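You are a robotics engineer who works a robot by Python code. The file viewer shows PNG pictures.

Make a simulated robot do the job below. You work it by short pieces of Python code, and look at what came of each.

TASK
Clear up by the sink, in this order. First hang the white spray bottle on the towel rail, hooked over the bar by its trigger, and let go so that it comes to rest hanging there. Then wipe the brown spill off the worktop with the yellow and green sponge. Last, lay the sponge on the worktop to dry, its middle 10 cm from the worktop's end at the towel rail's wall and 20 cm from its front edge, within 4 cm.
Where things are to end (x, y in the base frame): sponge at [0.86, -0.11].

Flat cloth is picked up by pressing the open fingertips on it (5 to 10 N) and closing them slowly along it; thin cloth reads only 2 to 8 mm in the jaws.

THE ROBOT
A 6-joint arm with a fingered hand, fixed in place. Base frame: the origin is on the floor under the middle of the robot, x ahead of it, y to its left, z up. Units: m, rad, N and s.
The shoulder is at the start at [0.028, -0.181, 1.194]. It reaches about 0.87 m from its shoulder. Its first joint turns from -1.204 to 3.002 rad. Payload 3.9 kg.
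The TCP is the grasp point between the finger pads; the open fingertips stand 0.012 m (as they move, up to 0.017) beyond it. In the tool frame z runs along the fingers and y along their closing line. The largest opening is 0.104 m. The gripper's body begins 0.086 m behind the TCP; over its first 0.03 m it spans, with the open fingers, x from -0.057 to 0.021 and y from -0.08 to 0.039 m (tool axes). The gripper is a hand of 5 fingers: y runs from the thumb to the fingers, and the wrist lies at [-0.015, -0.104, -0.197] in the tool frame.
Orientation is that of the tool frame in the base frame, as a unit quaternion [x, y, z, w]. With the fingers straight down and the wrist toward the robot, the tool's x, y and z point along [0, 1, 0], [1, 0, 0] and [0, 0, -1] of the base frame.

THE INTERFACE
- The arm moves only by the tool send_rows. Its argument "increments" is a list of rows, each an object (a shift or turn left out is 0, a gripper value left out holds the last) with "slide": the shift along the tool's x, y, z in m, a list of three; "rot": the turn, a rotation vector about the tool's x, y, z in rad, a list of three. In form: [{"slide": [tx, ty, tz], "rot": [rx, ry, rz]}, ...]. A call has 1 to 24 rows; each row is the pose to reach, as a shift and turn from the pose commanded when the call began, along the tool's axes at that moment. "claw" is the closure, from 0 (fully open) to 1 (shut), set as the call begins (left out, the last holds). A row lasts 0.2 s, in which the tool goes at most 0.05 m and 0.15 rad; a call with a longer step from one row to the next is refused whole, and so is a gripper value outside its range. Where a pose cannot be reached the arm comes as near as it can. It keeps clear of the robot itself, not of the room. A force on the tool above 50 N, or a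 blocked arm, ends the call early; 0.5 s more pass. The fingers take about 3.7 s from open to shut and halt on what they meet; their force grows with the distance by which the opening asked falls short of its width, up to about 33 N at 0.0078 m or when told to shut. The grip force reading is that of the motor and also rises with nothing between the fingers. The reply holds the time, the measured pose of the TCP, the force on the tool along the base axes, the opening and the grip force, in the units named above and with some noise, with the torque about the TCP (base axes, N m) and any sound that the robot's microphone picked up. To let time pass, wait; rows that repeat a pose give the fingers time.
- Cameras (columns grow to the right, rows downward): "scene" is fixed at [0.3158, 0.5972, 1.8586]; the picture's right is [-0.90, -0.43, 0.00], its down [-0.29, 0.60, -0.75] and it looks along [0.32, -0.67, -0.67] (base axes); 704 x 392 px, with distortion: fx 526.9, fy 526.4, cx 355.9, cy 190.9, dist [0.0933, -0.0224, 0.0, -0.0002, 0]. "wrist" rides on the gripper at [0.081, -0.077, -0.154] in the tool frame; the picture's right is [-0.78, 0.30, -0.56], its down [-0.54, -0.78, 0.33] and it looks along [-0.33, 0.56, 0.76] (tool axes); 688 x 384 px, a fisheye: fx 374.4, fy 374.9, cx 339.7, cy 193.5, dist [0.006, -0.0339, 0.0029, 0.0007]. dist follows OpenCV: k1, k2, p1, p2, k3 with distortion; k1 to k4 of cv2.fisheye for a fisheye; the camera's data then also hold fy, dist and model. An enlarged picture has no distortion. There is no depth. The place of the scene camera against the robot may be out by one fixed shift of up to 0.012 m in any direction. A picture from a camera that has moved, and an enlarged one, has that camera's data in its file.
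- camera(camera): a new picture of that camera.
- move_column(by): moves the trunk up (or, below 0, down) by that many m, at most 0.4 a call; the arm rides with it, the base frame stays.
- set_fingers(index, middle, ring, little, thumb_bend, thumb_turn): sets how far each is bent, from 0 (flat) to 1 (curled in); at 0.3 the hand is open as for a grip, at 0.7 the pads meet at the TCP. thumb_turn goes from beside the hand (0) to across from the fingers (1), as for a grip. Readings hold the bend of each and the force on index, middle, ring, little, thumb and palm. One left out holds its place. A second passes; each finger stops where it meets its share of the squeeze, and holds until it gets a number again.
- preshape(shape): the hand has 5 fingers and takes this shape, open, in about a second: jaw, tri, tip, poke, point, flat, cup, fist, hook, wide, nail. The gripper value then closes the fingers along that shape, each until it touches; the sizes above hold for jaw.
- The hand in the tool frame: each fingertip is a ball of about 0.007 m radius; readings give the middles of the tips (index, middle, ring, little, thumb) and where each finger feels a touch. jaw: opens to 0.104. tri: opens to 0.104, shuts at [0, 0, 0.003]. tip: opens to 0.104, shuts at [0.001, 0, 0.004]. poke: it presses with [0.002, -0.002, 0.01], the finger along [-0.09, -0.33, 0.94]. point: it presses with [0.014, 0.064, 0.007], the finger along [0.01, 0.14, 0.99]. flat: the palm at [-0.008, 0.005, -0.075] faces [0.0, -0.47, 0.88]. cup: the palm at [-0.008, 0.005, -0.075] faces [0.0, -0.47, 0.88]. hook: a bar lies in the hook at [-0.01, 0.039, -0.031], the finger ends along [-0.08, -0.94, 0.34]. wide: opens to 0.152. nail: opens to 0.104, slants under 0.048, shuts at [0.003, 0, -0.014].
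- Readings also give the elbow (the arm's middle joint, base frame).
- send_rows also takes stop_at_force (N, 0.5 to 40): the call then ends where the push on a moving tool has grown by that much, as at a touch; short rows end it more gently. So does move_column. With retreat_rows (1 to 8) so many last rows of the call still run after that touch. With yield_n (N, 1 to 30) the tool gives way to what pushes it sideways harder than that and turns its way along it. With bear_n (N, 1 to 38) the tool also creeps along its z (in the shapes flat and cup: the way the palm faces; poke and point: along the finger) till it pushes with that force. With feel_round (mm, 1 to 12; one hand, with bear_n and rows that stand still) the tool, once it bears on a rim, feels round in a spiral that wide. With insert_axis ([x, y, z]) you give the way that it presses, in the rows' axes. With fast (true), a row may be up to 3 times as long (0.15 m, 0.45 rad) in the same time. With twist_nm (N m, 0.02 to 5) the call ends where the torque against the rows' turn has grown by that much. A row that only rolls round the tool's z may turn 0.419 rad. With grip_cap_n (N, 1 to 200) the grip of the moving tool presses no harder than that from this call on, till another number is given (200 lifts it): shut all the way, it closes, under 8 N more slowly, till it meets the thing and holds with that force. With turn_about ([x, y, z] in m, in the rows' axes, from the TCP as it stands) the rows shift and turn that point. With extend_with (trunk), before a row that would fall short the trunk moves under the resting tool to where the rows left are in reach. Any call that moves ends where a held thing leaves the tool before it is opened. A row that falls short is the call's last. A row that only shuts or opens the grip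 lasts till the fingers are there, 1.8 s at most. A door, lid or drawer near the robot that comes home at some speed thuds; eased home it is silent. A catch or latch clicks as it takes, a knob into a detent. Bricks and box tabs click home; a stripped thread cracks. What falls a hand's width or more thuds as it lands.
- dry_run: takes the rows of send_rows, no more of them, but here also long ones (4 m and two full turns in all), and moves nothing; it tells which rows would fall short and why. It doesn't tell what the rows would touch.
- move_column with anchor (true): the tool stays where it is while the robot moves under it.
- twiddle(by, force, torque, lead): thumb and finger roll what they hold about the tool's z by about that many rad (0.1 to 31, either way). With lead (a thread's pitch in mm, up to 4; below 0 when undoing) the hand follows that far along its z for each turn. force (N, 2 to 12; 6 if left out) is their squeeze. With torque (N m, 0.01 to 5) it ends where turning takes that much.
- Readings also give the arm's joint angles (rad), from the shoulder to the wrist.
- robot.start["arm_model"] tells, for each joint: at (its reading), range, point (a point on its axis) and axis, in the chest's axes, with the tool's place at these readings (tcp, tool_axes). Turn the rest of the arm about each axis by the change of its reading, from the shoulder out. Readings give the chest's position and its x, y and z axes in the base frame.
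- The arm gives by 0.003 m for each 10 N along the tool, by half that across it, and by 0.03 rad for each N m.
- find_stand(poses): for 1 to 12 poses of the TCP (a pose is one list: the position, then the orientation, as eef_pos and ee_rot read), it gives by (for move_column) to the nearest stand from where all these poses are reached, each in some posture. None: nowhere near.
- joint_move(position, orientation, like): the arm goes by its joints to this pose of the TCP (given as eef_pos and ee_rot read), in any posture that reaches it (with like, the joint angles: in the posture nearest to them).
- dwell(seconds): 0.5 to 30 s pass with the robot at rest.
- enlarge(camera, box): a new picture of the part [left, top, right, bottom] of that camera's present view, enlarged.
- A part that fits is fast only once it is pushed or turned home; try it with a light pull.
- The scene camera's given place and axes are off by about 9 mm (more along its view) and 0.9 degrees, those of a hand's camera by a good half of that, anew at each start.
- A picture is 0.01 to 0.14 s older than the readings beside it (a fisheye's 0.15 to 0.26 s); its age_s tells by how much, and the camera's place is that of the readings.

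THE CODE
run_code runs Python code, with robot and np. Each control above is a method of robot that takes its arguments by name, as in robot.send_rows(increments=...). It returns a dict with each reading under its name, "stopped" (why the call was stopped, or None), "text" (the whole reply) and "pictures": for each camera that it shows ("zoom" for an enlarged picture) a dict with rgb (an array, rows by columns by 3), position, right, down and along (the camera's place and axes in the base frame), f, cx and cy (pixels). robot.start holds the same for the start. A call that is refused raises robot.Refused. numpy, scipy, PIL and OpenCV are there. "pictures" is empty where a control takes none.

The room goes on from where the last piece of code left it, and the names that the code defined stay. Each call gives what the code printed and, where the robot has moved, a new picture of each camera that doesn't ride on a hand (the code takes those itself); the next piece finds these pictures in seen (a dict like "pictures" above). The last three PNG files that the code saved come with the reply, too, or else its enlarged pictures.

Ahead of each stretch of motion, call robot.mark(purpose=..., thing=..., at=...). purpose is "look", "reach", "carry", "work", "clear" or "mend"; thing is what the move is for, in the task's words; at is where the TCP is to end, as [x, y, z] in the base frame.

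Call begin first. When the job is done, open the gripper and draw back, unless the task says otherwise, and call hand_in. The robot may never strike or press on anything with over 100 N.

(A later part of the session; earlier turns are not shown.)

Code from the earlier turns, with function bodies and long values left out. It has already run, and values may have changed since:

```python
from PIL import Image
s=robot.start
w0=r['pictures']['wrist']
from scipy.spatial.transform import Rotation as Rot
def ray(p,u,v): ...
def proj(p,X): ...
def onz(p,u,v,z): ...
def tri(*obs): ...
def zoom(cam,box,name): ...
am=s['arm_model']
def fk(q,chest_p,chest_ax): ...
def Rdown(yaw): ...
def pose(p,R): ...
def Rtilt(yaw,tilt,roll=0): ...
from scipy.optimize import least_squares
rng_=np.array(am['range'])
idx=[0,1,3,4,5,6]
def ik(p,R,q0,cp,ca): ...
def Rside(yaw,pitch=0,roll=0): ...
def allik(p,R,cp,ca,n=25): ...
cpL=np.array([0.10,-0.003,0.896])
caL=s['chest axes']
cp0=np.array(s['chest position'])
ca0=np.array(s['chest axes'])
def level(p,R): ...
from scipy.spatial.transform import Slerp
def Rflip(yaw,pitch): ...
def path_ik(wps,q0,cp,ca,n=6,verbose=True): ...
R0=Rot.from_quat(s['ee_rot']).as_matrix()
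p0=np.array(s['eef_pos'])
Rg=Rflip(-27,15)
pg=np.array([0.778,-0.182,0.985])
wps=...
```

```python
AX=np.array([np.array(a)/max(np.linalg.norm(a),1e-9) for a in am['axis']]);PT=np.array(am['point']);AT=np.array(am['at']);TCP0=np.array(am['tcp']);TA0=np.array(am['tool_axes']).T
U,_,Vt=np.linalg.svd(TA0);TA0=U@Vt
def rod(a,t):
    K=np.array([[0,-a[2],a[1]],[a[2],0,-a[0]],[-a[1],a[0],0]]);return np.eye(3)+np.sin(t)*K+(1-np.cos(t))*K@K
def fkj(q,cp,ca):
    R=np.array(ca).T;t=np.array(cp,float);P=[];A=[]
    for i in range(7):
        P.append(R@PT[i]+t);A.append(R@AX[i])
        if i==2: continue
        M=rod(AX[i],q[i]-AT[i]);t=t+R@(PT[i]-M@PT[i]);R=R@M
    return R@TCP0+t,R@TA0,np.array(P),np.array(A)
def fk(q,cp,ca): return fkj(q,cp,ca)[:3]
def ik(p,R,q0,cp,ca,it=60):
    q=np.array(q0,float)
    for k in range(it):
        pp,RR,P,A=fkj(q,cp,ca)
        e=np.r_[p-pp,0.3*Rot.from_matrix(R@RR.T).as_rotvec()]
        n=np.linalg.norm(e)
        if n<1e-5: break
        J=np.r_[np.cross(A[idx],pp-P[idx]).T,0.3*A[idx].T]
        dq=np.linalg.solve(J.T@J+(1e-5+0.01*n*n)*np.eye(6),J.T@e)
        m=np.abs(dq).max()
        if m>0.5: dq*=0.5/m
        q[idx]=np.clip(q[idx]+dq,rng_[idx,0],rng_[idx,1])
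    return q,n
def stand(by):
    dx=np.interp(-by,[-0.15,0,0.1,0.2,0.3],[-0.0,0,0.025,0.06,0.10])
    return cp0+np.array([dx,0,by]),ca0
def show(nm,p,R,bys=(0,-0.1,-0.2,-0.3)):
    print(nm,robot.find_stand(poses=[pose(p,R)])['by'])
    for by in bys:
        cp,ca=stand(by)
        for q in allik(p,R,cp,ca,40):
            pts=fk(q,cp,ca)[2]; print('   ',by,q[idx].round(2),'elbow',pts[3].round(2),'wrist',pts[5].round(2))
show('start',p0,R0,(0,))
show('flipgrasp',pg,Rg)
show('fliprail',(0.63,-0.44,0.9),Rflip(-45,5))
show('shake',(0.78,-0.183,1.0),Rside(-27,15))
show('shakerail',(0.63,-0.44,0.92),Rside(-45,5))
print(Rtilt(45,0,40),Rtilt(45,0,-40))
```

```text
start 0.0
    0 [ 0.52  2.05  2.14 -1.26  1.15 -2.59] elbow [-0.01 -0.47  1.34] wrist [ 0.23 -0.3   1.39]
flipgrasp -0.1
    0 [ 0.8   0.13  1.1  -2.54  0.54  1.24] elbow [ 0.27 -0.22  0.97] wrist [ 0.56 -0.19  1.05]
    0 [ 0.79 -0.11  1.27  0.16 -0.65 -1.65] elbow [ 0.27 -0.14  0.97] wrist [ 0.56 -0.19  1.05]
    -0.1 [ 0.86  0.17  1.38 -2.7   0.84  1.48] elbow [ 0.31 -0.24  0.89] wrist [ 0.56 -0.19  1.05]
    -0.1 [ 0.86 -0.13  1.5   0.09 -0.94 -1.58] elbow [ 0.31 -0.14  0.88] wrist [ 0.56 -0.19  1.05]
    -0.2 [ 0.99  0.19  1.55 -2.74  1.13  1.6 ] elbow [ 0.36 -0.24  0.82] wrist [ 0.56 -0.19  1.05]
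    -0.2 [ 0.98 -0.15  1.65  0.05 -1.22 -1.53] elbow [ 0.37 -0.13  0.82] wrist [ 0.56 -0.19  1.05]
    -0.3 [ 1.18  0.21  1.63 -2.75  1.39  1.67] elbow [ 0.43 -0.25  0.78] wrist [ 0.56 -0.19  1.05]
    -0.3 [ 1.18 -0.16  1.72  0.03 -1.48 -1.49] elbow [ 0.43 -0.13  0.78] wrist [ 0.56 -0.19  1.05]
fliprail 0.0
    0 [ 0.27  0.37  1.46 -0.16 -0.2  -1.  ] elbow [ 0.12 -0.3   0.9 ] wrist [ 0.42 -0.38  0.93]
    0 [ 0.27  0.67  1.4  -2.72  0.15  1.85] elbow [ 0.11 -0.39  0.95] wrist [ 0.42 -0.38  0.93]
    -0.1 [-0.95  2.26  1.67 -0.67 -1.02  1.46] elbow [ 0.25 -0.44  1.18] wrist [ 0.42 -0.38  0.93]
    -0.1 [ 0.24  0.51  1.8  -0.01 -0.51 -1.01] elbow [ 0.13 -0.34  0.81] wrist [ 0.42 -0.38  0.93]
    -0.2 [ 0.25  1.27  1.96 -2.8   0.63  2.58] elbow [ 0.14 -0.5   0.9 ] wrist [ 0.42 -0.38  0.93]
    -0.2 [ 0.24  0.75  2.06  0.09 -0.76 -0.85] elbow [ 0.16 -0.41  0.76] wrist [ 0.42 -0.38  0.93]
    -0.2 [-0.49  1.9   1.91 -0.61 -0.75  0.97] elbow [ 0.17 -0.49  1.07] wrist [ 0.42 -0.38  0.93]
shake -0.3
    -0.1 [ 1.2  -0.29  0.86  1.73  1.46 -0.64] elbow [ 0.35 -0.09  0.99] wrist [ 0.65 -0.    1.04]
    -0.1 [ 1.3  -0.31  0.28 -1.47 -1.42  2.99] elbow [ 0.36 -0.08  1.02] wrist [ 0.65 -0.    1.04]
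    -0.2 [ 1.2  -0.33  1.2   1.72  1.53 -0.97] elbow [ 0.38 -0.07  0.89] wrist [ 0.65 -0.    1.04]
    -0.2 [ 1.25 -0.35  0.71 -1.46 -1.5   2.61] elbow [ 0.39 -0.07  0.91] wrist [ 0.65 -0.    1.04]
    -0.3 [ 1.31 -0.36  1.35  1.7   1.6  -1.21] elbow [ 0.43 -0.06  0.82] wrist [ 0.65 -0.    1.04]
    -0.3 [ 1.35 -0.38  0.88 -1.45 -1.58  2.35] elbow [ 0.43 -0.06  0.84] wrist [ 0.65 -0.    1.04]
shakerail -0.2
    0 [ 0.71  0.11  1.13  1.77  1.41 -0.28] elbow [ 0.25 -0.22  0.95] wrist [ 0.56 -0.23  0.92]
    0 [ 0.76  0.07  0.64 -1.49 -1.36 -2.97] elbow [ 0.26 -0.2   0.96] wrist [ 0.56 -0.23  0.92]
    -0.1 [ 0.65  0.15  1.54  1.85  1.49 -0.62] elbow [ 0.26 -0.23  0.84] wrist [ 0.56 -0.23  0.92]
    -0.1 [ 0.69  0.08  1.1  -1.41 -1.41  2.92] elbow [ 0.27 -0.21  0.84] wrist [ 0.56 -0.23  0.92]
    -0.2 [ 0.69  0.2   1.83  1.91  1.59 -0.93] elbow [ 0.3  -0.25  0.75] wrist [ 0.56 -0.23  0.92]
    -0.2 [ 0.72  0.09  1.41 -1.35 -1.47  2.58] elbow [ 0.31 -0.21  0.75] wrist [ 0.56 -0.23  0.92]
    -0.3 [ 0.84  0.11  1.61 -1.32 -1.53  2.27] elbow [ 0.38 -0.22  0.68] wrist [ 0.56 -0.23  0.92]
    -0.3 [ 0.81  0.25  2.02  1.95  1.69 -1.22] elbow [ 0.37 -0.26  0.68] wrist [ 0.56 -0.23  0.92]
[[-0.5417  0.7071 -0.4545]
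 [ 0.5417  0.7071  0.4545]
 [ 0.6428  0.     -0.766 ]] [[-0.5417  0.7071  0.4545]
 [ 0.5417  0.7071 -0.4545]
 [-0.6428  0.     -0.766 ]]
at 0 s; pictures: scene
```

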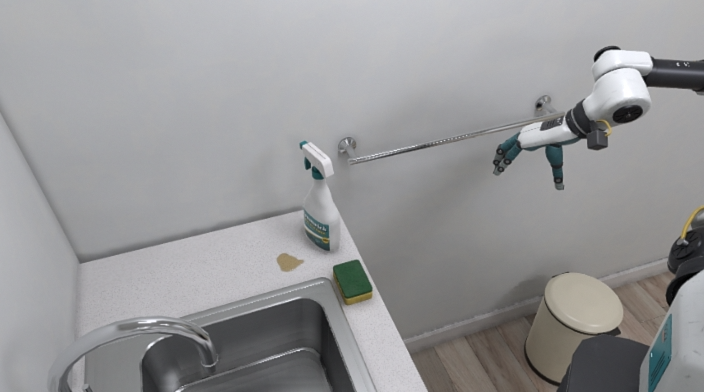

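```python
C0=np.array([0.80,-0.318,0]);uu=np.array([1,1,0])/2**.5;nn=np.array([-1,1,0])/2**.5;up=np.array([0,0,1.])
def room(p): p=np.array(p);return np.stack([(p-C0)@uu,(p-C0)@nn,p@up],-1)
def smin(q,cp,ca):
    pp,RR,P,A=fkj(q,cp,ca);J=np.r_[np.cross(A[idx],pp-P[idx]).T,0.3*A[idx].T];return np.linalg.svd(J)[1][-1]
def path_ik(wps,q0,cp,ca,n=6,verbose=True):
    q=np.array(q0,float)
    for (pa,Ra),(pb,Rb) in zip(wps[:-1],wps[1:]):
        sl=Slerp([0,1],Rot.from_matrix([Ra,Rb]))
        for t in np.linspace(0,1,n+1)[1:]:
            p=np.array(pa)*(1-t)+np.array(pb)*t
            q,e=ik(p,sl(t).as_matrix(),q,cp,ca)
            pts=fk(q,cp,ca)[2]
            if verbose: print(p.round(3),q[idx].round(2),'e %.3f s %.3f'%(e,smin(q,cp,ca)),'elb(u,n,z)',room(pts[3]).round(2),'wr',room(pts[5]).round(2))
    return q
qB=np.array([0.8,-0.1,0,1.3,0.1,-0.7,-1.6])
pL=np.array([0.56,-0.29,1.19]);RL=Rflip(-27,18)
qL,e=ik(pL,RL,qB,cp0,ca0);print(qL,e)
qs=np.array(s['joint angles'])
for t in np.linspace(0,1,11):
    q=qs*(1-t)+qL*t;p,R,P=fk(q,cp0,ca0);print(round(t,1),p.round(3),'room',room(p).round(2),'z',R[:,2].round(2),'elb',P[3].round(2),'wr',P[5].round(2))
for by in (-0.1,-0.2):
    print(by);cp,ca=stand(by)
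    wps=[(pL+[0,0,by],RL),(pg-0.12*Rg[:,2]+[0,0,0.01],Rg),(pg,Rg),((0.76,-0.19,1.04),Rg),((0.59,-0.40,0.98),Rflip(-45,15)),((0.63,-0.44,0.9),Rflip(-45,5)),((0.54,-0.35,0.92),Rflip(-45,10)),((0.62,-0.08,1.0),Rtilt(45,0,-45)),((0.644,-0.078,0.92),Rtilt(45,0,-45)),((0.86,-0.11,0.92),Rtilt(45,0,-45))]
    path_ik(wps,qL,cp,ca,n=2)
```

```text
[ 0.726   0.4063  0.      2.2864  0.5041 -1.5377 -1.1665] 2.8419900982440925e-07
0.0 [ 0.337 -0.278  1.192] room [-0.3   0.36  1.19] z [ 0. -0. -1.] elb [-0.02 -0.47  1.36] wr [ 0.23 -0.29  1.39]
0.1 [ 0.357 -0.192  1.235] room [-0.22  0.4   1.24] z [ 0.11  0.49 -0.86] elb [ 0.   -0.49  1.31] wr [ 0.23 -0.3   1.38]
0.2 [ 0.361 -0.141  1.315] room [-0.18  0.44  1.32] z [ 0.13  0.87 -0.48] elb [ 0.03 -0.51  1.26] wr [ 0.24 -0.32  1.38]
0.3 [ 0.358 -0.14   1.406] room [-0.19  0.44  1.41] z [0.09 1.   0.03] elb [ 0.05 -0.51  1.21] wr [ 0.24 -0.33  1.37]
0.4 [ 0.362 -0.188  1.48 ] room [-0.22  0.4   1.48] z [0.05 0.84 0.54] elb [ 0.08 -0.51  1.17] wr [ 0.25 -0.34  1.36]
0.5 [ 0.38  -0.265  1.515] room [-0.26  0.33  1.51] z [0.07 0.46 0.88] elb [ 0.11 -0.49  1.12] wr [ 0.26 -0.35  1.34]
0.6 [ 0.417 -0.343  1.501] room [-0.29  0.25  1.5 ] z [ 0.2  -0.    0.98] elb [ 0.14 -0.47  1.08] wr [ 0.28 -0.35  1.33]
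0.7 [ 0.467 -0.394  1.444] room [-0.29  0.18  1.44] z [ 0.4  -0.4   0.83] elb [ 0.17 -0.44  1.04] wr [ 0.29 -0.35  1.31]
0.8 [ 0.516 -0.402  1.359] room [-0.26  0.14  1.36] z [ 0.62 -0.61  0.49] elb [ 0.19 -0.4   1.01] wr [ 0.31 -0.34  1.29]
0.9 [ 0.551 -0.363  1.269] room [-0.21  0.14  1.27] z [ 0.79 -0.61  0.08] elb [ 0.22 -0.36  0.99] wr [ 0.33 -0.32  1.28]
1.0 [ 0.56 -0.29  1.19] room [-0.15  0.19  1.19] z [ 0.85 -0.43 -0.31] elb [ 0.24 -0.31  0.97] wr [ 0.35 -0.3   1.27]
-0.1
[ 0.617 -0.21   1.058] [ 0.73 -0.12  2.19  0.09 -1.53 -1.52] e 0.000 s 0.090 elb(u,n,z) [-0.24  0.49  0.85] wr [-0.21  0.35  1.13]
[ 0.675 -0.129  1.026] [ 0.72 -0.4   1.92 -0.14 -1.23 -1.67] e 0.005 s 0.119 elb(u,n,z) [-0.19  0.57  0.87] wr [-0.11  0.37  1.09]
[ 0.726 -0.156  1.006] [ 0.78 -0.25  1.73 -0.01 -1.09 -1.59] e 0.000 s 0.128 elb(u,n,z) [-0.21  0.52  0.87] wr [-0.09  0.31  1.07]
[ 0.778 -0.182  0.985] [ 0.86 -0.13  1.5   0.09 -0.94 -1.58] e 0.000 s 0.124 elb(u,n,z) [-0.22  0.48  0.88] wr [-0.08  0.26  1.05]
[ 0.769 -0.186  1.012] [ 0.88 -0.13  1.55  0.09 -1.02 -1.56] e 0.000 s 0.129 elb(u,n,z) [-0.22  0.47  0.89] wr [-0.09  0.26  1.08]
[ 0.76 -0.19  1.04] [ 0.92 -0.12  1.59  0.09 -1.1  -1.55] e 0.000 s 0.132 elb(u,n,z) [-0.21  0.47  0.9 ] wr [-0.09  0.26  1.11]
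[ 0.675 -0.295  1.01 ] [ 0.67  0.11  1.94  0.12 -1.18 -1.39] e 0.000 s 0.118 elb(u,n,z) [-0.31  0.45  0.84] wr [-0.2   0.27  1.08]
[ 0.59 -0.4   0.98] [ 0.33  0.58  2.14  0.17 -1.05 -0.96] e 0.000 s 0.074 elb(u,n,z) [-0.49  0.43  0.84] wr [-0.31  0.28  1.05]
[ 0.61 -0.42  0.94] [ 0.26  0.55  1.99  0.09 -0.78 -0.99] e 0.000 s 0.096 elb(u,n,z) [-0.49  0.44  0.82] wr [-0.31  0.25  0.99]
[ 0.63 -0.44  0.9 ] [ 0.24  0.51  1.8  -0.01 -0.51 -1.01] e 0.000 s 0.090 elb(u,n,z) [-0.49  0.46  0.81] wr [-0.31  0.23  0.93]
[ 0.585 -0.395  0.91 ] [ 0.13  0.46  2.04 -0.07 -0.69 -0.97] e 0.000 s 0.091 elb(u,n,z) [-0.5   0.49  0.8 ] wr [-0.31  0.29  0.95]
[ 0.54 -0.35  0.92] [ 0.07  0.33  2.27 -0.1  -0.88 -1.06] e 0.000 s 0.074 elb(u,n,z) [-0.48  0.53  0.78] wr [-0.31  0.35  0.97]
[ 0.58  -0.215  0.96 ] [ 0.53 -0.39  2.16 -0.37 -1.39 -1.44] e 0.000 s 0.097 elb(u,n,z) [-0.23  0.6   0.83] wr [-0.19  0.4   1.06]
[ 0.62 -0.08  1.  ] [ 0.86 -0.4   1.81 -0.62 -1.58 -1.19] e 0.145 s 0.124 elb(u,n,z) [-0.17  0.55  0.9 ] wr [-0.11  0.38  1.15]
[ 0.632 -0.079  0.96 ] [ 0.77 -0.4   1.77 -0.59 -1.47 -1.17] e 0.135 s 0.126 elb(u,n,z) [-0.18  0.56  0.88] wr [-0.09  0.37  1.1 ]
[ 0.644 -0.078  0.92 ] [ 0.7  -0.4   1.72 -0.56 -1.36 -1.14] e 0.119 s 0.128 elb(u,n,z) [-0.19  0.57  0.87] wr [-0.08  0.36  1.06]
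[ 0.752 -0.094  0.92 ] [ 0.97 -0.36  1.22 -0.37 -1.17 -0.92] e 0.000 s 0.114 elb(u,n,z) [-0.16  0.52  0.93] wr [0.02 0.32 1.07]
[ 0.86 -0.11  0.92] [ 1.73 -0.22  0.03 -0.34 -0.38 -0.59] e 0.011 s 0.010 elb(u,n,z) [-0.15  0.45  1.15] wr [0.07 0.24 1.18]
-0.2
[ 0.617 -0.21   1.008] [ 0.86 -0.14  2.28  0.07 -1.74 -1.5 ] e 0.000 s 0.075 elb(u,n,z) [-0.19  0.45  0.79] wr [-0.21  0.35  1.08]
[ 0.675 -0.129  1.026] [ 0.95 -0.4   2.   -0.22 -1.52 -1.65] e 0.027 s 0.107 elb(u,n,z) [-0.14  0.51  0.82] wr [-0.12  0.36  1.09]
[ 0.726 -0.156  1.006] [ 0.95 -0.28  1.84 -0.06 -1.38 -1.57] e 0.000 s 0.123 elb(u,n,z) [-0.15  0.48  0.82] wr [-0.09  0.31  1.07]
[ 0.778 -0.182  0.985] [ 0.98 -0.15  1.65  0.05 -1.22 -1.53] e 0.000 s 0.134 elb(u,n,z) [-0.17  0.44  0.82] wr [-0.08  0.26  1.05]
[ 0.769 -0.186  1.012] [ 1.03 -0.14  1.68  0.06 -1.29 -1.52] e 0.000 s 0.134 elb(u,n,z) [-0.17  0.43  0.83] wr [-0.09  0.26  1.08]
[ 0.76 -0.19  1.04] [ 1.09 -0.13  1.69  0.06 -1.36 -1.51] e 0.000 s 0.134 elb(u,n,z) [-0.17  0.42  0.85] wr [-0.09  0.26  1.11]
[ 0.675 -0.295  1.01 ] [ 0.88  0.13  2.05  0.14 -1.49 -1.36] e 0.000 s 0.100 elb(u,n,z) [-0.25  0.39  0.79] wr [-0.2   0.27  1.08]
[ 0.59 -0.4   0.98] [ 0.49  0.8   2.29  0.36 -1.3  -0.82] e 0.000 s 0.039 elb(u,n,z) [-0.49  0.35  0.8 ] wr [-0.31  0.28  1.05]
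[ 0.61 -0.42  0.94] [ 0.33  0.81  2.2   0.23 -1.02 -0.82] e 0.000 s 0.047 elb(u,n,z) [-0.51  0.37  0.78] wr [-0.31  0.25  0.99]
[ 0.63 -0.44  0.9 ] [ 0.24  0.75  2.06  0.09 -0.76 -0.85] e 0.000 s 0.064 elb(u,n,z) [-0.52  0.39  0.76] wr [-0.31  0.23  0.93]
[ 0.585 -0.395  0.91 ] [ 0.17  0.74  2.29  0.05 -0.96 -0.78] e 0.000 s 0.041 elb(u,n,z) [-0.53  0.4   0.75] wr [-0.31  0.29  0.95]
[ 0.54 -0.35  0.92] [ 0.21  0.54  2.5   0.03 -1.24 -0.94] e 0.000 s 0.034 elb(u,n,z) [-0.48  0.43  0.72] wr [-0.31  0.35  0.97]
[ 0.58  -0.215  0.96 ] [ 0.81 -0.4   2.25 -0.47 -1.73 -1.52] e 0.016 s 0.083 elb(u,n,z) [-0.15  0.53  0.79] wr [-0.19  0.39  1.06]
[ 0.62 -0.08  1.  ] [ 1.11 -0.4   1.83 -0.68 -1.84 -1.21] e 0.151 s 0.118 elb(u,n,z) [-0.12  0.5   0.87] wr [-0.11  0.37  1.15]
[ 0.632 -0.079  0.96 ] [ 1.   -0.4   1.84 -0.68 -1.74 -1.22] e 0.159 s 0.119 elb(u,n,z) [-0.13  0.51  0.84] wr [-0.1   0.37  1.11]
[ 0.644 -0.078  0.92 ] [ 0.9  -0.4   1.84 -0.66 -1.64 -1.21] e 0.159 s 0.121 elb(u,n,z) [-0.14  0.52  0.81] wr [-0.09  0.36  1.07]
[ 0.752 -0.094  0.92 ] [ 1.09 -0.4   1.38 -0.38 -1.44 -0.97] e 0.003 s 0.131 elb(u,n,z) [-0.12  0.5   0.86] wr [0.02 0.32 1.07]
[ 0.86 -0.11  0.92] [ 1.43 -0.25  0.65 -0.24 -1.06 -0.83] e 0.000 s 0.057 elb(u,n,z) [-0.12  0.43  0.96] wr [0.09 0.23 1.07]
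at 0 s; pictures: none, as the robot has not moved
```

```python
def dev(qa,qb,cp,ca):
    ps=np.array([fk(qa*(1-t)+qb*t,cp,ca)[0] for t in np.linspace(0,1,21)])
    a,b=ps[0],ps[-1];d=b-a;t=np.clip((ps-a)@d/(d@d),0,1)
    return np.linalg.norm(ps-a-t[:,None]*d,axis=1).max(), room(ps)[:,1].min(), ps[:,2].max()
for p in [(0.56,-0.29,1.12),(0.56,-0.29,1.05),(0.60,-0.26,1.10),(0.60,-0.26,1.05),(0.62,-0.2,1.10),(0.66,-0.14,1.10),(0.66,-0.14,1.03)]:
    for yw,pt in [(-27,15),(-27,30),(-10,25),(-27,45)]:
        q,e=ik(np.array(p),Rflip(yw,pt),qB,cp0,ca0)
        print(p,yw,pt,q[idx].round(2),round(e,4),np.round(dev(qs,q,cp0,ca0),3))
```

```text
(0.56, -0.29, 1.12) -27 15 [ 0.46  0.41  2.31  0.42 -1.27 -1.22] 0.0 [0.278 0.147 1.458]
(0.56, -0.29, 1.12) -27 30 [ 0.63  0.44  2.25  0.58 -1.55 -1.06] 0.0 [0.316 0.119 1.5  ]
(0.56, -0.29, 1.12) -10 25 [ 0.49  0.85  2.21  1.08 -1.11 -1.17] 0.0 [0.302 0.129 1.478]
(0.56, -0.29, 1.12) -27 45 [ 0.8   0.46  2.12  0.75 -1.77 -0.92] 0.0 [0.355 0.083 1.534]
(0.56, -0.29, 1.05) -27 15 [ 0.27  0.38  2.27  0.38 -1.06 -1.28] 0.0 [0.243 0.147 1.412]
(0.56, -0.29, 1.05) -27 30 [ 0.43  0.43  2.24  0.53 -1.36 -1.11] 0.0 [0.279 0.12  1.456]
(0.56, -0.29, 1.05) -10 25 [ 0.3   0.82  2.2   1.02 -0.96 -1.26] 0.0 [0.268 0.128 1.436]
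(0.56, -0.29, 1.05) -27 45 [ 0.59  0.47  2.14  0.7  -1.6  -0.97] 0.0 [0.319 0.084 1.493]
(0.6, -0.26, 1.1) -27 15 [ 0.54  0.15  2.17  0.29 -1.27 -1.42] 0.0 [0.282 0.121 1.461]
(0.6, -0.26, 1.1) -27 30 [ 0.69  0.19  2.1   0.39 -1.55 -1.24] 0.0 [0.319 0.091 1.498]
(0.6, -0.26, 1.1) -10 25 [ 0.61  0.51  2.1   0.89 -1.31 -1.34] 0.0 [0.318 0.092 1.493]
(0.6, -0.26, 1.1) -27 45 [ 0.84  0.24  1.98  0.53 -1.76 -1.07] 0.0 [0.359 0.057 1.53 ]
(0.6, -0.26, 1.05) -27 15 [ 0.41  0.14  2.14  0.29 -1.12 -1.45] 0.0 [0.259 0.121 1.431]
(0.6, -0.26, 1.05) -27 30 [ 0.56  0.19  2.1   0.38 -1.42 -1.27] 0.0 [0.296 0.091 1.47 ]
(0.6, -0.26, 1.05) -10 25 [ 0.49  0.49  2.09  0.87 -1.2  -1.41] 0.0 [0.296 0.091 1.466]
(0.6, -0.26, 1.05) -27 45 [ 0.71  0.24  1.99  0.51 -1.65 -1.1 ] 0.0 [0.336 0.057 1.505]
(0.62, -0.2, 1.1) -27 15 [ 0.6  -0.16  2.09  0.08 -1.28 -1.59] 0.0 [0.279 0.123 1.457]
(0.62, -0.2, 1.1) -27 30 [ 0.75 -0.09  2.02  0.14 -1.56 -1.38] 0.0 [0.316 0.09  1.492]
(0.62, -0.2, 1.1) -10 25 [ 0.69  0.18  2.06  0.64 -1.47 -1.45] 0.0 [0.32  0.088 1.495]
(0.62, -0.2, 1.1) -27 45 [ 0.89 -0.02  1.9   0.27 -1.78 -1.18] 0.0 [0.355 0.056 1.525]
(0.66, -0.14, 1.1) -27 15 [ 0.68 -0.35  1.89 -0.08 -1.16 -1.65] 0.0 [0.28  0.108 1.449]
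(0.66, -0.14, 1.1) -27 30 [ 0.83 -0.29  1.81 -0.04 -1.44 -1.44] 0.0 [0.319 0.075 1.485]
(0.66, -0.14, 1.1) -10 25 [ 0.79 -0.08  1.89  0.41 -1.46 -1.58] 0.0 [0.327 0.067 1.495]
(0.66, -0.14, 1.1) -27 45 [ 0.97 -0.2   1.69  0.08 -1.65 -1.23] 0.0 [0.36  0.034 1.519]
(0.66, -0.14, 1.03) -27 15 [ 0.54 -0.34  1.85 -0.04 -0.99 -1.69] 0.0 [0.257 0.108 1.414]
(0.66, -0.14, 1.03) -27 30 [ 0.67 -0.28  1.81 -0.02 -1.28 -1.47] 0.0 [0.295 0.076 1.452]
(0.66, -0.14, 1.03) -10 25 [ 0.64 -0.08  1.87  0.44 -1.31 -1.65] 0.0 [0.305 0.066 1.464]
(0.66, -0.14, 1.03) -27 45 [ 0.81 -0.2   1.71  0.08 -1.52 -1.27] 0.0 [0.336 0.036 1.488]
at 0 s; pictures: none, as the robot has not moved
```

```python
from scipy.optimize import minimize
CAMP=R0.T@(w0['position']-p0);CAMR=R0.T@np.stack([w0['right'],w0['down'],w0['along']],1)
def wcam(p,R):
    c=dict(w0);c.pop('rgb');A=R@CAMR
    c.update(position=np.array(p)+R@CAMP,right=A[:,0],down=A[:,1],along=A[:,2]);return c
def detJ(q,cp,ca):
    pp,RR,P,A=fkj(q,cp,ca);J=np.r_[np.cross(A[idx],pp-P[idx]).T,0.3*A[idx].T];return np.linalg.det(J)
ppre=pg-0.11*Rg[:,2]+np.array([0,0,0.01])
head=np.array([0.79,-0.19,1.14])
def cost(x,full=False):
    q=np.zeros(7);q[idx]=x
    F=[fk(qs*(1-t)+q*t,cp0,ca0) for t in np.linspace(0,1,9)]
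    ps=np.array([f[0] for f in F]);Rs=[f[1] for f in F]
    L=np.linalg.norm(np.diff(ps,axis=0),axis=1).sum()+np.linalg.norm(ps[-1]-ppre)
    A=sum(np.arccos(np.clip((np.trace(a.T@b)-1)/2,-1,1)) for a,b in zip(Rs,Rs[1:]+[Rg]))
    pen=5*max(0,0.2-room(ps)[:,1].min())
    uv=proj(wcam(ps[-1],Rs[-1]),head)[0]
    pen+=0.01*(max(0,abs(uv[0]-340)-230)+max(0,abs(uv[1]-192)-120))
    pen+=20*max(0,0.035-smin(q,cp0,ca0)*np.sign(detJ(q,cp0,ca0))*np.sign(detJ(qB,cp0,ca0)))
    if full: return L,A,pen,uv
    return L+0.08*A+pen
bn=[tuple(b) for b in rng_[idx]];bn[1]=(0,1.3);bn[4]=(-1.6,-0.3)
res=minimize(cost,[0.2,1.0,2.0,0.3,-0.5,-1.2],bounds=bn,method='Powell',options=dict(maxfev=3000))
res=minimize(cost,res.x,bounds=bn,method='Nelder-Mead',options=dict(maxfev=2000))
qm=np.zeros(7);qm[idx]=res.x;print(qm,cost(res.x,True),dev(qs,qm,cp0,ca0))
for t in np.linspace(0,1,6):
    q=qs*(1-t)+qm*t;p,R,P=fk(q,cp0,ca0);print(round(t,1),p.round(3),'room',room(p).round(2),'z',R[:,2].round(2),'x',R[:,0].round(2),'elb',P[3].round(2),'wr',P[5].round(2))
pm,Rm,_=fk(qm,cp0,ca0);print(wcam(pm,Rm)['position'])
path_ik([(pm,Rm),(ppre,Rg),(pg,Rg)],qm,cp0,ca0,n=5)
```

```text
[-0.1706  0.7126  0.      2.3011  0.2505 -0.3    -3.0019] (np.float64(0.7371284494493562), np.float64(5.15138255848616), 0.0, array([244.4031, 167.0698])) (np.float64(0.17119709588839258), np.float64(0.25696237986974557), np.float64(1.2714457278655922))
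0.0 [ 0.337 -0.278  1.192] room [-0.3   0.36  1.19] z [ 0. -0. -1.] x [-0.  1. -0.] elb [-0.02 -0.47  1.36] wr [ 0.23 -0.29  1.39]
0.2 [ 0.343 -0.165  1.192] room [-0.21  0.43  1.19] z [-0.09  0.55 -0.83] x [-0.21  0.8   0.56] elb [ 0.03 -0.5   1.28] wr [ 0.26 -0.31  1.34]
0.4 [ 0.358 -0.12   1.241] room [-0.17  0.45  1.24] z [-0.14  0.93 -0.35] x [-0.18  0.33  0.93] elb [ 0.06 -0.51  1.19] wr [ 0.29 -0.33  1.28]
0.6 [ 0.404 -0.151  1.271] room [-0.16  0.4   1.27] z [-0.01  0.98  0.22] x [-0.   -0.22  0.98] elb [ 0.06 -0.5   1.1 ] wr [ 0.3  -0.34  1.21]
0.8 [ 0.463 -0.22   1.224] room [-0.17  0.31  1.22] z [0.31 0.75 0.59] x [ 0.19 -0.65  0.73] elb [ 0.04 -0.46  1.01] wr [ 0.3  -0.35  1.13]
1.0 [ 0.492 -0.262  1.096] room [-0.18  0.26  1.1 ] z [0.66 0.43 0.61] x [ 0.3  -0.9   0.31] elb [-0.   -0.4   0.94] wr [ 0.29 -0.33  1.05]
[ 0.3619 -0.4009  1.0823]
[ 0.531 -0.236  1.081] [ 0.04  0.25  2.31  0.41 -0.65 -3.  ] e 0.033 s 0.088 elb(u,n,z) [-0.49  0.57  0.87] wr [-0.31  0.37  1.04]
[ 0.569 -0.211  1.067] [ 0.19 -0.06  2.23  0.28 -0.82 -2.9 ] e 0.000 s 0.104 elb(u,n,z) [-0.38  0.61  0.87] wr [-0.26  0.38  1.04]
[ 0.607 -0.185  1.052] [ 0.32 -0.25  2.09  0.12 -0.88 -2.56] e 0.000 s 0.117 elb(u,n,z) [-0.31  0.62  0.89] wr [-0.2   0.39  1.06]
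[ 0.645 -0.159  1.038] [ 0.45 -0.32  1.93  0.   -0.91 -2.13] e 0.000 s 0.121 elb(u,n,z) [-0.27  0.62  0.91] wr [-0.15  0.38  1.07]
[ 0.683 -0.134  1.023] [ 0.58 -0.32  1.75 -0.04 -0.92 -1.67] e 0.000 s 0.121 elb(u,n,z) [-0.25  0.59  0.94] wr [-0.11  0.36  1.09]
[ 0.702 -0.143  1.016] [ 0.61 -0.27  1.66 -0.   -0.87 -1.64] e 0.000 s 0.118 elb(u,n,z) [-0.25  0.57  0.94] wr [-0.1   0.34  1.08]
[ 0.721 -0.153  1.008] [ 0.65 -0.22  1.58  0.04 -0.82 -1.63] e 0.000 s 0.115 elb(u,n,z) [-0.25  0.55  0.94] wr [-0.1   0.32  1.07]
[ 0.74  -0.163  1.   ] [ 0.69 -0.18  1.48  0.08 -0.77 -1.62] e 0.000 s 0.110 elb(u,n,z) [-0.25  0.53  0.95] wr [-0.09  0.3   1.07]
[ 0.759 -0.172  0.993] [ 0.74 -0.14  1.38  0.12 -0.71 -1.63] e 0.000 s 0.104 elb(u,n,z) [-0.25  0.52  0.96] wr [-0.08  0.28  1.06]
[ 0.778 -0.182  0.985] [ 0.79 -0.11  1.27  0.16 -0.65 -1.65] e 0.000 s 0.097 elb(u,n,z) [-0.25  0.5   0.97] wr [-0.08  0.26  1.05]
at 0 s; pictures: none, as the robot has not moved
```

```python
rs=np.random.RandomState(1);best=[]
for i in range(10):
    x0=np.array([0.1,1.0,2.0,0.3,-0.5,-0.8])+rs.randn(6)*[0.1,0.2,0.1,0.7,0.1,0.7]
    x0=np.clip(x0,[b[0] for b in bn],[b[1] for b in bn])
    res=minimize(cost,x0,bounds=bn,method='SLSQP',options=dict(maxiter=60))
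    q=np.zeros(7);q[idx]=res.x;pm,Rm,_=fk(q,cp0,ca0)
    print(round(res.fun,3),res.x.round(2),np.round(cost(res.x,True)[:3],2),np.round(dev(qs,q,cp0,ca0),2),pm.round(2),Rm[:,2].round(2),Rm[:,0].round(2));best.append((res.fun,q))
qm=min(best,key=lambda b:b[0])[1]
for t in np.linspace(0,1,6):
    q=qs*(1-t)+qm*t;p,R,P=fk(q,cp0,ca0);print(round(t,1),p.round(3),'room',room(p).round(2),'z',R[:,2].round(2),'x',R[:,0].round(2),'elb',P[3].round(2),'wr',P[5].round(2))
pm,Rm,_=fk(qm,cp0,ca0);print(wcam(pm,Rm)['position'],proj(wcam(pm,Rm),head))
path_ik([(pm,Rm),(ppre,Rg)],qm,cp0,ca0,n=6)
```

```text
0.693 [ 0.15  1.18  1.98 -2.69 -0.3  -2.81] [0.47 2.79 0.  ] [0.05 0.23 1.19] [ 0.53 -0.24  1.14] [ 0.95  0.3  -0.14] [-0.33  0.83 -0.46]
1.147 [-0.14  0.56  2.25  0.03 -0.3  -3.  ] [0.73 5.2  0.  ] [0.17 0.24 1.27] [ 0.5  -0.28  1.09] [0.67 0.37 0.64] [ 0.15 -0.91  0.38]
0.664 [-0.1   1.27  2.03 -2.08 -0.3  -3.  ] [0.44 2.81 0.  ] [0.03 0.28 1.19] [ 0.49 -0.22  1.09] [ 0.83  0.42 -0.36] [-0.47  0.88 -0.03]
1.331 [ 0.25  0.86  2.37  0.64 -0.3  -0.72] [0.89 5.54 0.  ] [0.22 0.25 1.4 ] [ 0.52 -0.24  1.23] [ 1.   -0.01  0.07] [ 0.07  0.5  -0.86]
1.199 [-0.    0.11  2.19 -0.28 -0.3  -2.  ] [0.8  5.01 0.  ] [0.17 0.22 1.29] [ 0.51 -0.3   1.09] [ 0.64 -0.45  0.63] [ 0.15 -0.72 -0.67]
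1.231 [ 0.06  0.2   2.19 -0.26 -0.31 -1.28] [0.83 5.03 0.  ] [0.18 0.2  1.32] [ 0.52 -0.31  1.1 ] [ 0.72 -0.61  0.33] [ 0.31 -0.14 -0.94]
1.147 [-0.15  0.61  2.25  0.08 -0.3  -3.  ] [0.73 5.19 0.  ] [0.17 0.24 1.27] [ 0.5  -0.28  1.09] [0.67 0.39 0.63] [ 0.19 -0.91  0.37]
1.147 [-0.13  0.55  2.22 -0.01 -0.3  -3.  ] [0.73 5.21 0.  ] [0.16 0.24 1.26] [ 0.5  -0.28  1.09] [0.68 0.37 0.63] [ 0.12 -0.91  0.4 ]
1.147 [-0.02  0.43  2.1  -0.35 -0.36 -3.  ] [0.72 5.32 0.  ] [0.16 0.2  1.26] [ 0.52 -0.31  1.1 ] [0.73 0.32 0.6 ] [-0.11 -0.82  0.56]
1.148 [-0.17  0.67  2.29  0.19 -0.3  -3.  ] [0.74 5.16 0.  ] [0.17 0.25 1.27] [ 0.49 -0.27  1.1 ] [0.66 0.42 0.62] [ 0.26 -0.91  0.33]
0.0 [ 0.337 -0.278  1.192] room [-0.3   0.36  1.19] z [ 0. -0. -1.] x [-0.  1. -0.] elb [-0.02 -0.47  1.36] wr [ 0.23 -0.29  1.39]
0.2 [ 0.405 -0.263  1.169] room [-0.24  0.32  1.17] z [ 0.21  0.1  -0.97] x [-0.18  0.98  0.06] elb [ 0.02 -0.49  1.31] wr [ 0.27 -0.31  1.34]
0.4 [ 0.456 -0.245  1.149] room [-0.19  0.29  1.15] z [ 0.4   0.21 -0.89] x [-0.32  0.94  0.08] elb [ 0.04 -0.5   1.26] wr [ 0.29 -0.33  1.28]
0.6 [ 0.487 -0.231  1.131] room [-0.16  0.28  1.13] z [ 0.57  0.32 -0.75] x [-0.42  0.91  0.06] elb [ 0.06 -0.51  1.21] wr [ 0.31 -0.34  1.21]
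0.8 [ 0.499 -0.223  1.112] room [-0.15  0.28  1.11] z [ 0.72  0.39 -0.57] x [-0.47  0.88  0.02] elb [ 0.06 -0.51  1.15] wr [ 0.31 -0.34  1.14]
1.0 [ 0.489 -0.221  1.092] room [-0.15  0.29  1.09] z [ 0.83  0.42 -0.36] x [-0.47  0.88 -0.03] elb [ 0.04 -0.5   1.09] wr [ 0.3  -0.34  1.07]
[ 0.2993 -0.2289  1.0738] [[335.3283 244.796 ]]
[ 0.522 -0.206  1.081] [ 0.09  1.2   2.17 -2.86  0.09 -2.36] e 0.118 s 0.001 elb(u,n,z) [-0.64  0.4   1.08] wr [-0.34  0.34  1.08]
[ 0.554 -0.192  1.069] [ 0.27  0.75  1.98 -1.99  0.44 -3.  ] e 0.265 s 0.041 elb(u,n,z) [-0.55  0.43  0.96] wr [-0.3   0.34  1.11]
[ 0.586 -0.177  1.058] [ 0.41  0.57  1.95 -2.2   0.68 -3.  ] e 0.314 s 0.070 elb(u,n,z) [-0.49  0.43  0.94] wr [-0.26  0.34  1.12]
[ 0.619 -0.163  1.046] [ 0.52  0.4   1.89 -2.42  0.85 -3.  ] e 0.376 s 0.093 elb(u,n,z) [-0.43  0.44  0.93] wr [-0.21  0.34  1.13]
[ 0.651 -0.148  1.035] [ 0.6   0.23  1.82 -2.64  0.95 -3.  ] e 0.444 s 0.107 elb(u,n,z) [-0.37  0.45  0.93] wr [-0.16  0.35  1.14]
[ 0.683 -0.134  1.023] [ 0.69  0.08  1.72 -2.86  0.98 -3.  ] e 0.513 s 0.117 elb(u,n,z) [-0.31  0.47  0.94] wr [-0.11  0.35  1.14]
at 0 s; pictures: none, as the robot has not moved
```

```python
qA=np.array([0.9,0.15,0,1.2,-2.6,0.9,2.0])
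def ok(p,R,q0,by):
    cp,ca=stand(by);q,e=ik(np.array(p),R,q0,cp,ca)
    m=min((q[idx]-rng_[idx,0]).min(),(rng_[idx,1]-q[idx]).min())
    return (e<1e-3 and m>0.05 and q[3]>0.5),q
for nm,q0 in (('A',qA),('B',qB)):
  for by in (-0.2,-0.27):
    for tau in (0,8):
      for rho in (-35,-25,-15,0,15,25,35):
        o,q=ok((0.644,-0.078,0.918),Rtilt(45,tau,rho),q0,by)
        ys=[yw for yw in range(-50,71,10) if ok((0.86,-0.11,0.918),Rtilt(yw,tau,rho),q0,by)[0] and ok((0.82,-0.06,0.918),Rtilt(yw,tau,rho),q0,by)[0]]
        print(nm,by,tau,rho,o,q[idx].round(2),ys)
```

```text
A -0.2 0 -35 False [ 0.96 -0.13  1.89 -2.86  1.94  2.19] []
A -0.2 0 -25 False [ 1.04 -0.05  1.74 -2.86  1.97  2.35] []
A -0.2 0 -15 False [ 1.11  0.01  1.6  -2.82  1.98  2.49] []
A -0.2 0 0 False [ 1.17  0.09  1.38 -2.58  1.97  2.65] []
A -0.2 0 15 True [ 1.22  0.14  1.17 -2.38  1.94  2.75] []
A -0.2 0 25 True [ 1.25  0.17  1.02 -2.25  1.92  2.8 ] []
A -0.2 0 35 True [ 1.27  0.18  0.88 -2.14  1.9   2.83] []
A -0.2 8 -35 False [ 0.9  -0.08  1.94 -2.86  1.82  2.28] []
A -0.2 8 -25 False [ 0.98 -0.    1.81 -2.86  1.86  2.43] []
A -0.2 8 -15 True [ 1.04  0.07  1.68 -2.7   1.87  2.55] []
A -0.2 8 0 True [ 1.1   0.14  1.47 -2.46  1.86  2.68] []
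A -0.2 8 15 True [ 1.15  0.18  1.26 -2.26  1.83  2.76] []
A -0.2 8 25 True [ 1.17  0.2   1.12 -2.13  1.82  2.79] []
A -0.2 8 35 True [ 1.19  0.21  0.97 -2.02  1.82  2.81] []
A -0.27 0 -35 False [ 1.14 -0.14  1.91 -2.86  2.01  2.22] []
A -0.27 0 -25 False [ 1.21 -0.06  1.75 -2.86  2.01  2.4 ] []
A -0.27 0 -15 False [ 1.26  0.01  1.61 -2.79  2.01  2.55] []
A -0.27 0 0 False [ 1.31  0.09  1.4  -2.55  2.01  2.73] []
A -0.27 0 15 False [ 1.34  0.14  1.21 -2.34  2.01  2.86] []
A -0.27 0 25 False [ 1.35  0.17  1.08 -2.21  2.01  2.93] []
A -0.27 0 35 False [ 1.35  0.19  0.97 -2.09  2.    2.99] []
A -0.27 8 -35 False [ 1.08 -0.09  1.97 -2.86  2.01  2.31] [60]
A -0.27 8 -25 False [ 1.15 -0.    1.83 -2.86  2.01  2.49] []
A -0.27 8 -15 False [ 1.19  0.07  1.7  -2.67  2.01  2.63] []
A -0.27 8 0 False [ 1.24  0.14  1.5  -2.43  2.    2.78] []
A -0.27 8 15 True [ 1.27  0.19  1.31 -2.22  1.95  2.88] []
A -0.27 8 25 True [ 1.28  0.21  1.18 -2.1   1.93  2.93] []
A -0.27 8 35 False [ 1.28  0.22  1.06 -1.98  1.91  2.97] []
B -0.2 0 -35 False [ 0.97 -0.4   1.77 -0.47 -1.8  -1.03] []
B -0.2 0 -25 False [ 1.05 -0.4   1.71 -0.27 -1.94 -0.85] []
B -0.2 0 -15 False [ 1.1  -0.35  1.66 -0.04 -2.01 -0.67] []
B -0.2 0 0 False [ 1.16 -0.2   1.58  0.32 -2.01 -0.38] []
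B -0.2 0 15 False [ 1.2  -0.07  1.47  0.67 -2.01 -0.14] []
B -0.2 0 25 False [ 1.22  0.    1.38  0.86 -2.01 -0.02] []
B -0.2 0 35 False [ 1.23  0.06  1.28  1.04 -2.01  0.07] [-50, -40, -30]
B -0.2 8 -35 False [ 0.91 -0.4   1.88 -0.4  -1.74 -1.01] [40, 50, 60, 70]
B -0.2 8 -25 False [ 0.98 -0.4   1.83 -0.19 -1.88 -0.82] []
B -0.2 8 -15 False [ 1.03 -0.32  1.79  0.05 -1.98 -0.63] []
B -0.2 8 0 False [ 1.09 -0.16  1.71  0.43 -2.01 -0.35] []
B -0.2 8 15 False [ 1.12 -0.02  1.59  0.77 -2.01 -0.12] []
B -0.2 8 25 False [ 1.14  0.05  1.5   0.97 -1.98 -0.02] [-40, -30, -20]
B -0.2 8 35 True [ 1.15  0.1   1.39  1.14 -1.94  0.05] [-40, -30, -20, -10]
B -0.27 0 -35 False [ 1.14 -0.4   1.79 -0.5  -1.98 -1.03] [50, 60, 70]
B -0.27 0 -25 False [ 1.21 -0.4   1.73 -0.27 -2.01 -0.83] []
B -0.27 0 -15 False [ 1.26 -0.35  1.68 -0.02 -2.01 -0.61] []
B -0.27 0 0 False [ 1.31 -0.19  1.62  0.4  -2.01 -0.27] []
B -0.27 0 15 False [ 1.32 -0.05  1.53  0.77 -2.01  0.01] []
B -0.27 0 25 False [ 1.32  0.02  1.46  0.97 -2.01  0.15] [-40, -30]
B -0.27 0 35 False [ 1.32  0.08  1.38  1.14 -2.01  0.25] [-40, -30, -20]
B -0.27 8 -35 False [ 1.09 -0.4   1.9  -0.44 -1.93 -1.  ] [50, 60, 70]
B -0.27 8 -25 False [ 1.15 -0.4   1.85 -0.21 -2.01 -0.79] [30, 40, 50]
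B -0.27 8 -15 False [ 1.19 -0.33  1.81  0.06 -2.01 -0.56] []
B -0.27 8 0 False [ 1.23 -0.15  1.75  0.49 -2.01 -0.22] []
B -0.27 8 15 False [ 1.24 -0.01  1.66  0.86 -2.01  0.03] [-30, -20, -10]
B -0.27 8 25 False [ 1.24  0.06  1.58  1.06 -2.01  0.15] [-30, -20, -10, 0]
B -0.27 8 35 False [ 1.24  0.12  1.49  1.23 -2.01  0.23] [-40, -30, -20, -10, 0]
at 0 s; pictures: none, as the robot has not moved
```

```python
out=[]
for x in (0.52,0.56,0.60):
 for y in (-0.24,-0.28,-0.32):
  for z in (0.97,1.02,1.07):
   for yw in (-40,-27,-15):
    for pt in (-15,-5,5):
     for rl in (180,210):
        p=np.array([x,y,z]);R=Rside(yw,pt,rl)
        q,e=ik(p,R,qB,cp0,ca0)
        if e>1e-3 or q[5]>-0.25: continue
        d=dev(qs,q,cp0,ca0)
        if d[0]>0.195 or d[1]<0.175: continue
        c=wcam(p,R);v=head-c['position'];off=np.degrees(np.arctan2(v[1],v[0]))+27
        L,A,_,uv=cost(q[idx],True)
        out.append((L+0.08*A,p,yw,pt,rl,q[idx].round(2),np.round(d,3),round(off),uv.round(),round(smin(q,cp0,ca0),3)))
for o in sorted(out,key=lambda o:o[0])[:40]: print(*o)
```

```text
1.1916979750032235 [ 0.52 -0.32  1.02] -40 5 210 [-0.04  0.31  2.   -1.02 -0.27  0.18] [0.163 0.195 1.243] 33 [347.  50.] 0.014
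1.2168749698741723 [ 0.52 -0.32  1.07] -27 5 210 [-0.05  0.55  2.15 -0.42 -0.26 -0.14] [0.171 0.197 1.278] 37 [292.  92.] 0.01
1.2325825786096654 [ 0.56 -0.24  1.02] -40 -15 180 [ 0.09 -0.22  2.07  0.01 -0.32 -1.96] [0.178 0.203 1.319] 31 [358. 185.] 0.073
1.2341973228738323 [ 0.56 -0.28  1.02] -40 -15 180 [ 0.09 -0.03  2.03 -0.11 -0.28 -1.66] [0.176 0.186 1.312] 37 [381. 161.] 0.059
1.2385760816435503 [ 0.56 -0.28  1.02] -40 5 210 [ 0.11 -0.04  1.98 -0.51 -0.25 -0.66] [0.177 0.186 1.297] 28 [356.  85.] 0.022
1.2424929380027852 [ 0.52 -0.28  1.02] -40 -15 180 [-0.03 -0.04  2.16 -0.08 -0.29 -1.69] [0.173 0.216 1.299] 36 [366. 152.] 0.059
1.248749223427635 [ 0.52 -0.28  1.07] -15 -5 180 [-0.07  0.71  2.33  0.44 -0.38 -1.3 ] [0.193 0.22  1.325] 43 [300. 210.] 0.048
1.2493268413379848 [ 0.56 -0.24  1.02] -40 5 210 [ 0.12 -0.25  2.04 -0.31 -0.27 -1.07] [0.179 0.203 1.311] 22 [348. 119.] 0.037
1.2553231272548224 [ 0.52 -0.32  1.07] -40 -15 180 [ 0.02  0.22  2.2  -0.23 -0.4  -1.31] [0.181 0.196 1.312] 41 [366. 103.] 0.049
1.2561261193896402 [ 0.56 -0.24  1.07] -40 -15 180 [ 0.18 -0.25  2.17 -0.02 -0.49 -1.96] [0.195 0.205 1.347] 31 [332. 157.] 0.102
1.2581094939594897 [ 0.52 -0.28  1.02] -40 5 210 [-0.   -0.06  2.13 -0.43 -0.27 -0.76] [0.173 0.216 1.289] 28 [340.  81.] 0.025
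1.2595675758505176 [ 0.52 -0.24  1.02] -40 -15 180 [-0.02 -0.26  2.22  0.11 -0.36 -2.09] [0.179 0.231 1.312] 31 [345. 174.] 0.076
1.2600651069009414 [ 0.52 -0.28  1.07] -27 -15 180 [-0.02  0.3   2.3   0.24 -0.4  -1.63] [0.19  0.219 1.328] 40 [304. 159.] 0.07
1.2609507967318718 [ 0.52 -0.32  1.07] -27 -5 180 [-0.05  0.62  2.28  0.07 -0.46 -1.07] [0.188 0.196 1.316] 44 [346. 148.] 0.04
1.2637094311992305 [ 0.52 -0.28  1.02] -27 -15 180 [-0.09  0.26  2.22  0.34 -0.26 -1.78] [0.177 0.214 1.308] 40 [328. 183.] 0.072
1.2637839332218743 [ 0.52 -0.32  1.02] -27 -5 180 [-0.11  0.52  2.2   0.1  -0.33 -1.2 ] [0.175 0.193 1.296] 44 [373. 171.] 0.049
1.266601711802281 [ 0.56 -0.28  1.07] -40 -15 180 [ 0.16 -0.04  2.14 -0.07 -0.46 -1.71] [0.194 0.187 1.344] 37 [357. 132.] 0.099
1.267876659959693 [ 0.56 -0.24  0.97] -40 -5 180 [ 0.07 -0.22  2.02 -0.1  -0.38 -1.76] [0.175 0.191 1.309] 29 [410. 215.] 0.076
1.2729993363541037 [ 0.52 -0.32  0.97] -40 -5 180 [-0.08  0.17  2.06 -0.29 -0.3  -1.18] [0.165 0.188 1.274] 39 [433. 159.] 0.041
1.27559737991794 [ 0.52 -0.28  1.07] -40 -15 180 [ 0.05 -0.04  2.27 -0.05 -0.48 -1.73] [0.191 0.217 1.333] 36 [343. 125.] 0.08
1.2775220934057923 [ 0.52 -0.28  1.02] -15 -5 180 [-0.13  0.62  2.27  0.57 -0.31 -1.55] [0.184 0.212 1.315] 43 [329. 230.] 0.064
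1.2788201196973954 [ 0.56 -0.24  1.02] -40 -5 180 [ 0.14 -0.25  2.13 -0.1  -0.55 -1.79] [0.191 0.194 1.337] 29 [384. 193.] 0.108
1.2806565951354012 [ 0.52 -0.24  1.02] -27 -15 180 [-0.06  0.05  2.28  0.45 -0.39 -2.06] [0.184 0.228 1.322] 35 [310. 207.] 0.088
1.2817274194634911 [ 0.52 -0.24  1.07] -40 -15 180 [ 0.07 -0.3   2.31  0.05 -0.54 -2.07] [0.195 0.233 1.34 ] 31 [320. 148.] 0.085
1.2857337184946622 [ 0.56 -0.24  1.02] -27 -15 180 [ 0.06  0.05  2.16  0.47 -0.4  -2.08] [0.188 0.195 1.339] 36 [325. 214.] 0.087
1.2866508128117355 [ 0.52 -0.28  0.97] -40 -5 180 [-0.05 -0.05  2.13 -0.12 -0.37 -1.56] [0.171 0.204 1.293] 34 [415. 182.] 0.075
1.2885681096153 [ 0.52 -0.24  1.07] -40 -5 210 [ 0.05 -0.3   2.26  0.08 -0.28 -1.58] [0.188 0.238 1.33 ] 24 [268. 107.] 0.054
1.2895460639238567 [ 0.52 -0.24  0.97] -40 -5 180 [-0.05 -0.26  2.17 -0.01 -0.41 -1.87] [0.174 0.22  1.301] 29 [397. 205.] 0.085
1.2899514245249275 [ 0.56 -0.28  1.02] -27 -15 180 [ 0.04  0.23  2.12  0.44 -0.3  -1.89] [0.184 0.179 1.333] 42 [345. 189.] 0.077
1.2935764686235385 [ 0.52 -0.28  1.02] -27 5 210 [-0.06  0.2   2.21  0.06 -0.27 -0.94] [0.177 0.214 1.305] 32 [325. 129.] 0.057
1.294962346347309 [ 0.52 -0.28  1.02] -27 -5 180 [-0.05  0.28  2.29  0.25 -0.5  -1.56] [0.188 0.208 1.323] 39 [357. 195.] 0.081
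1.295474751262235 [ 0.52 -0.24  1.02] -15 -15 180 [-0.1   0.39  2.28  0.84 -0.3  -2.09] [0.187 0.224 1.329] 39 [281. 241.] 0.06
1.2974178333869 [ 0.52 -0.24  1.02] -40 5 210 [ 0.01 -0.31  2.21 -0.11 -0.32 -1.32] [0.181 0.23  1.312] 22 [333. 113.] 0.054
1.2989229791748884 [ 0.56 -0.28  1.02] -40 -5 180 [ 0.13 -0.05  2.12 -0.1  -0.54 -1.59] [0.191 0.176 1.337] 35 [404. 167.] 0.11
1.3012223584479456 [ 0.52 -0.24  1.07] -27 -5 210 [ 0.    0.01  2.32  0.36 -0.32 -1.48] [0.193 0.235 1.337] 28 [252. 157.] 0.073
1.3014235651278439 [ 0.52 -0.32  1.02] -40 -5 180 [-0.01  0.2   2.2  -0.17 -0.5  -1.29] [0.181 0.189 1.312] 39 [410. 136.] 0.071
1.3017487246163033 [ 0.52 -0.24  1.02] -40 -5 180 [ 0.03 -0.3   2.27 -0.03 -0.59 -1.9 ] [0.189 0.223 1.33 ] 29 [371. 184.] 0.095
1.3043615829495745 [ 0.52 -0.24  1.02] -15 -5 180 [-0.06  0.38  2.33  0.61 -0.51 -1.76] [0.195 0.221 1.335] 38 [315. 256.] 0.083
1.3047140990537223 [ 0.52 -0.32  1.07] -40 5 210 [ 0.05  0.2   2.2  -0.42 -0.44 -0.54] [0.186 0.194 1.318] 33 [310.  41.] 0.042
1.3051732225313266 [ 0.52 -0.28  1.02] -15 5 180 [-0.09  0.69  2.31  0.54 -0.5  -1.32] [0.195 0.206 1.328] 42 [362. 242.] 0.06
at 0 s; pictures: none, as the robot has not moved
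```

```python
from PIL import ImageDraw
def tips(r):
    R=Rot.from_quat(r['ee_rot']).as_matrix();return np.array(r['eef_pos'])+np.array(r['fingertips'])@R.T
def overlay(p,pts,name,r=4,col=(255,0,0),lines=()):
    im=Image.fromarray(p['rgb']);d=ImageDraw.Draw(im)
    if len(pts):
        for u,v in proj(p,pts): d.ellipse([u-r,v-r,u+r,v+r],outline=col)
    for L in lines: d.line([tuple(x) for x in proj(p,L)],fill=(255,255,0),width=1)
    im.save(name)
zh0=zoom('scene',[480,140,580,196],'zh0.png');overlay(zh0,tips(s),'zh0.png')
wh0=zoom('wrist',[325,120,435,230],'wh0.png');overlay(wh0,tips(s),'wh0.png')
zh0b=zoom('scene',[290,135,345,185],'zh0b.png')
```

```text
at 0 s; pictures: zh0.png, wh0.png, zh0b.png
```

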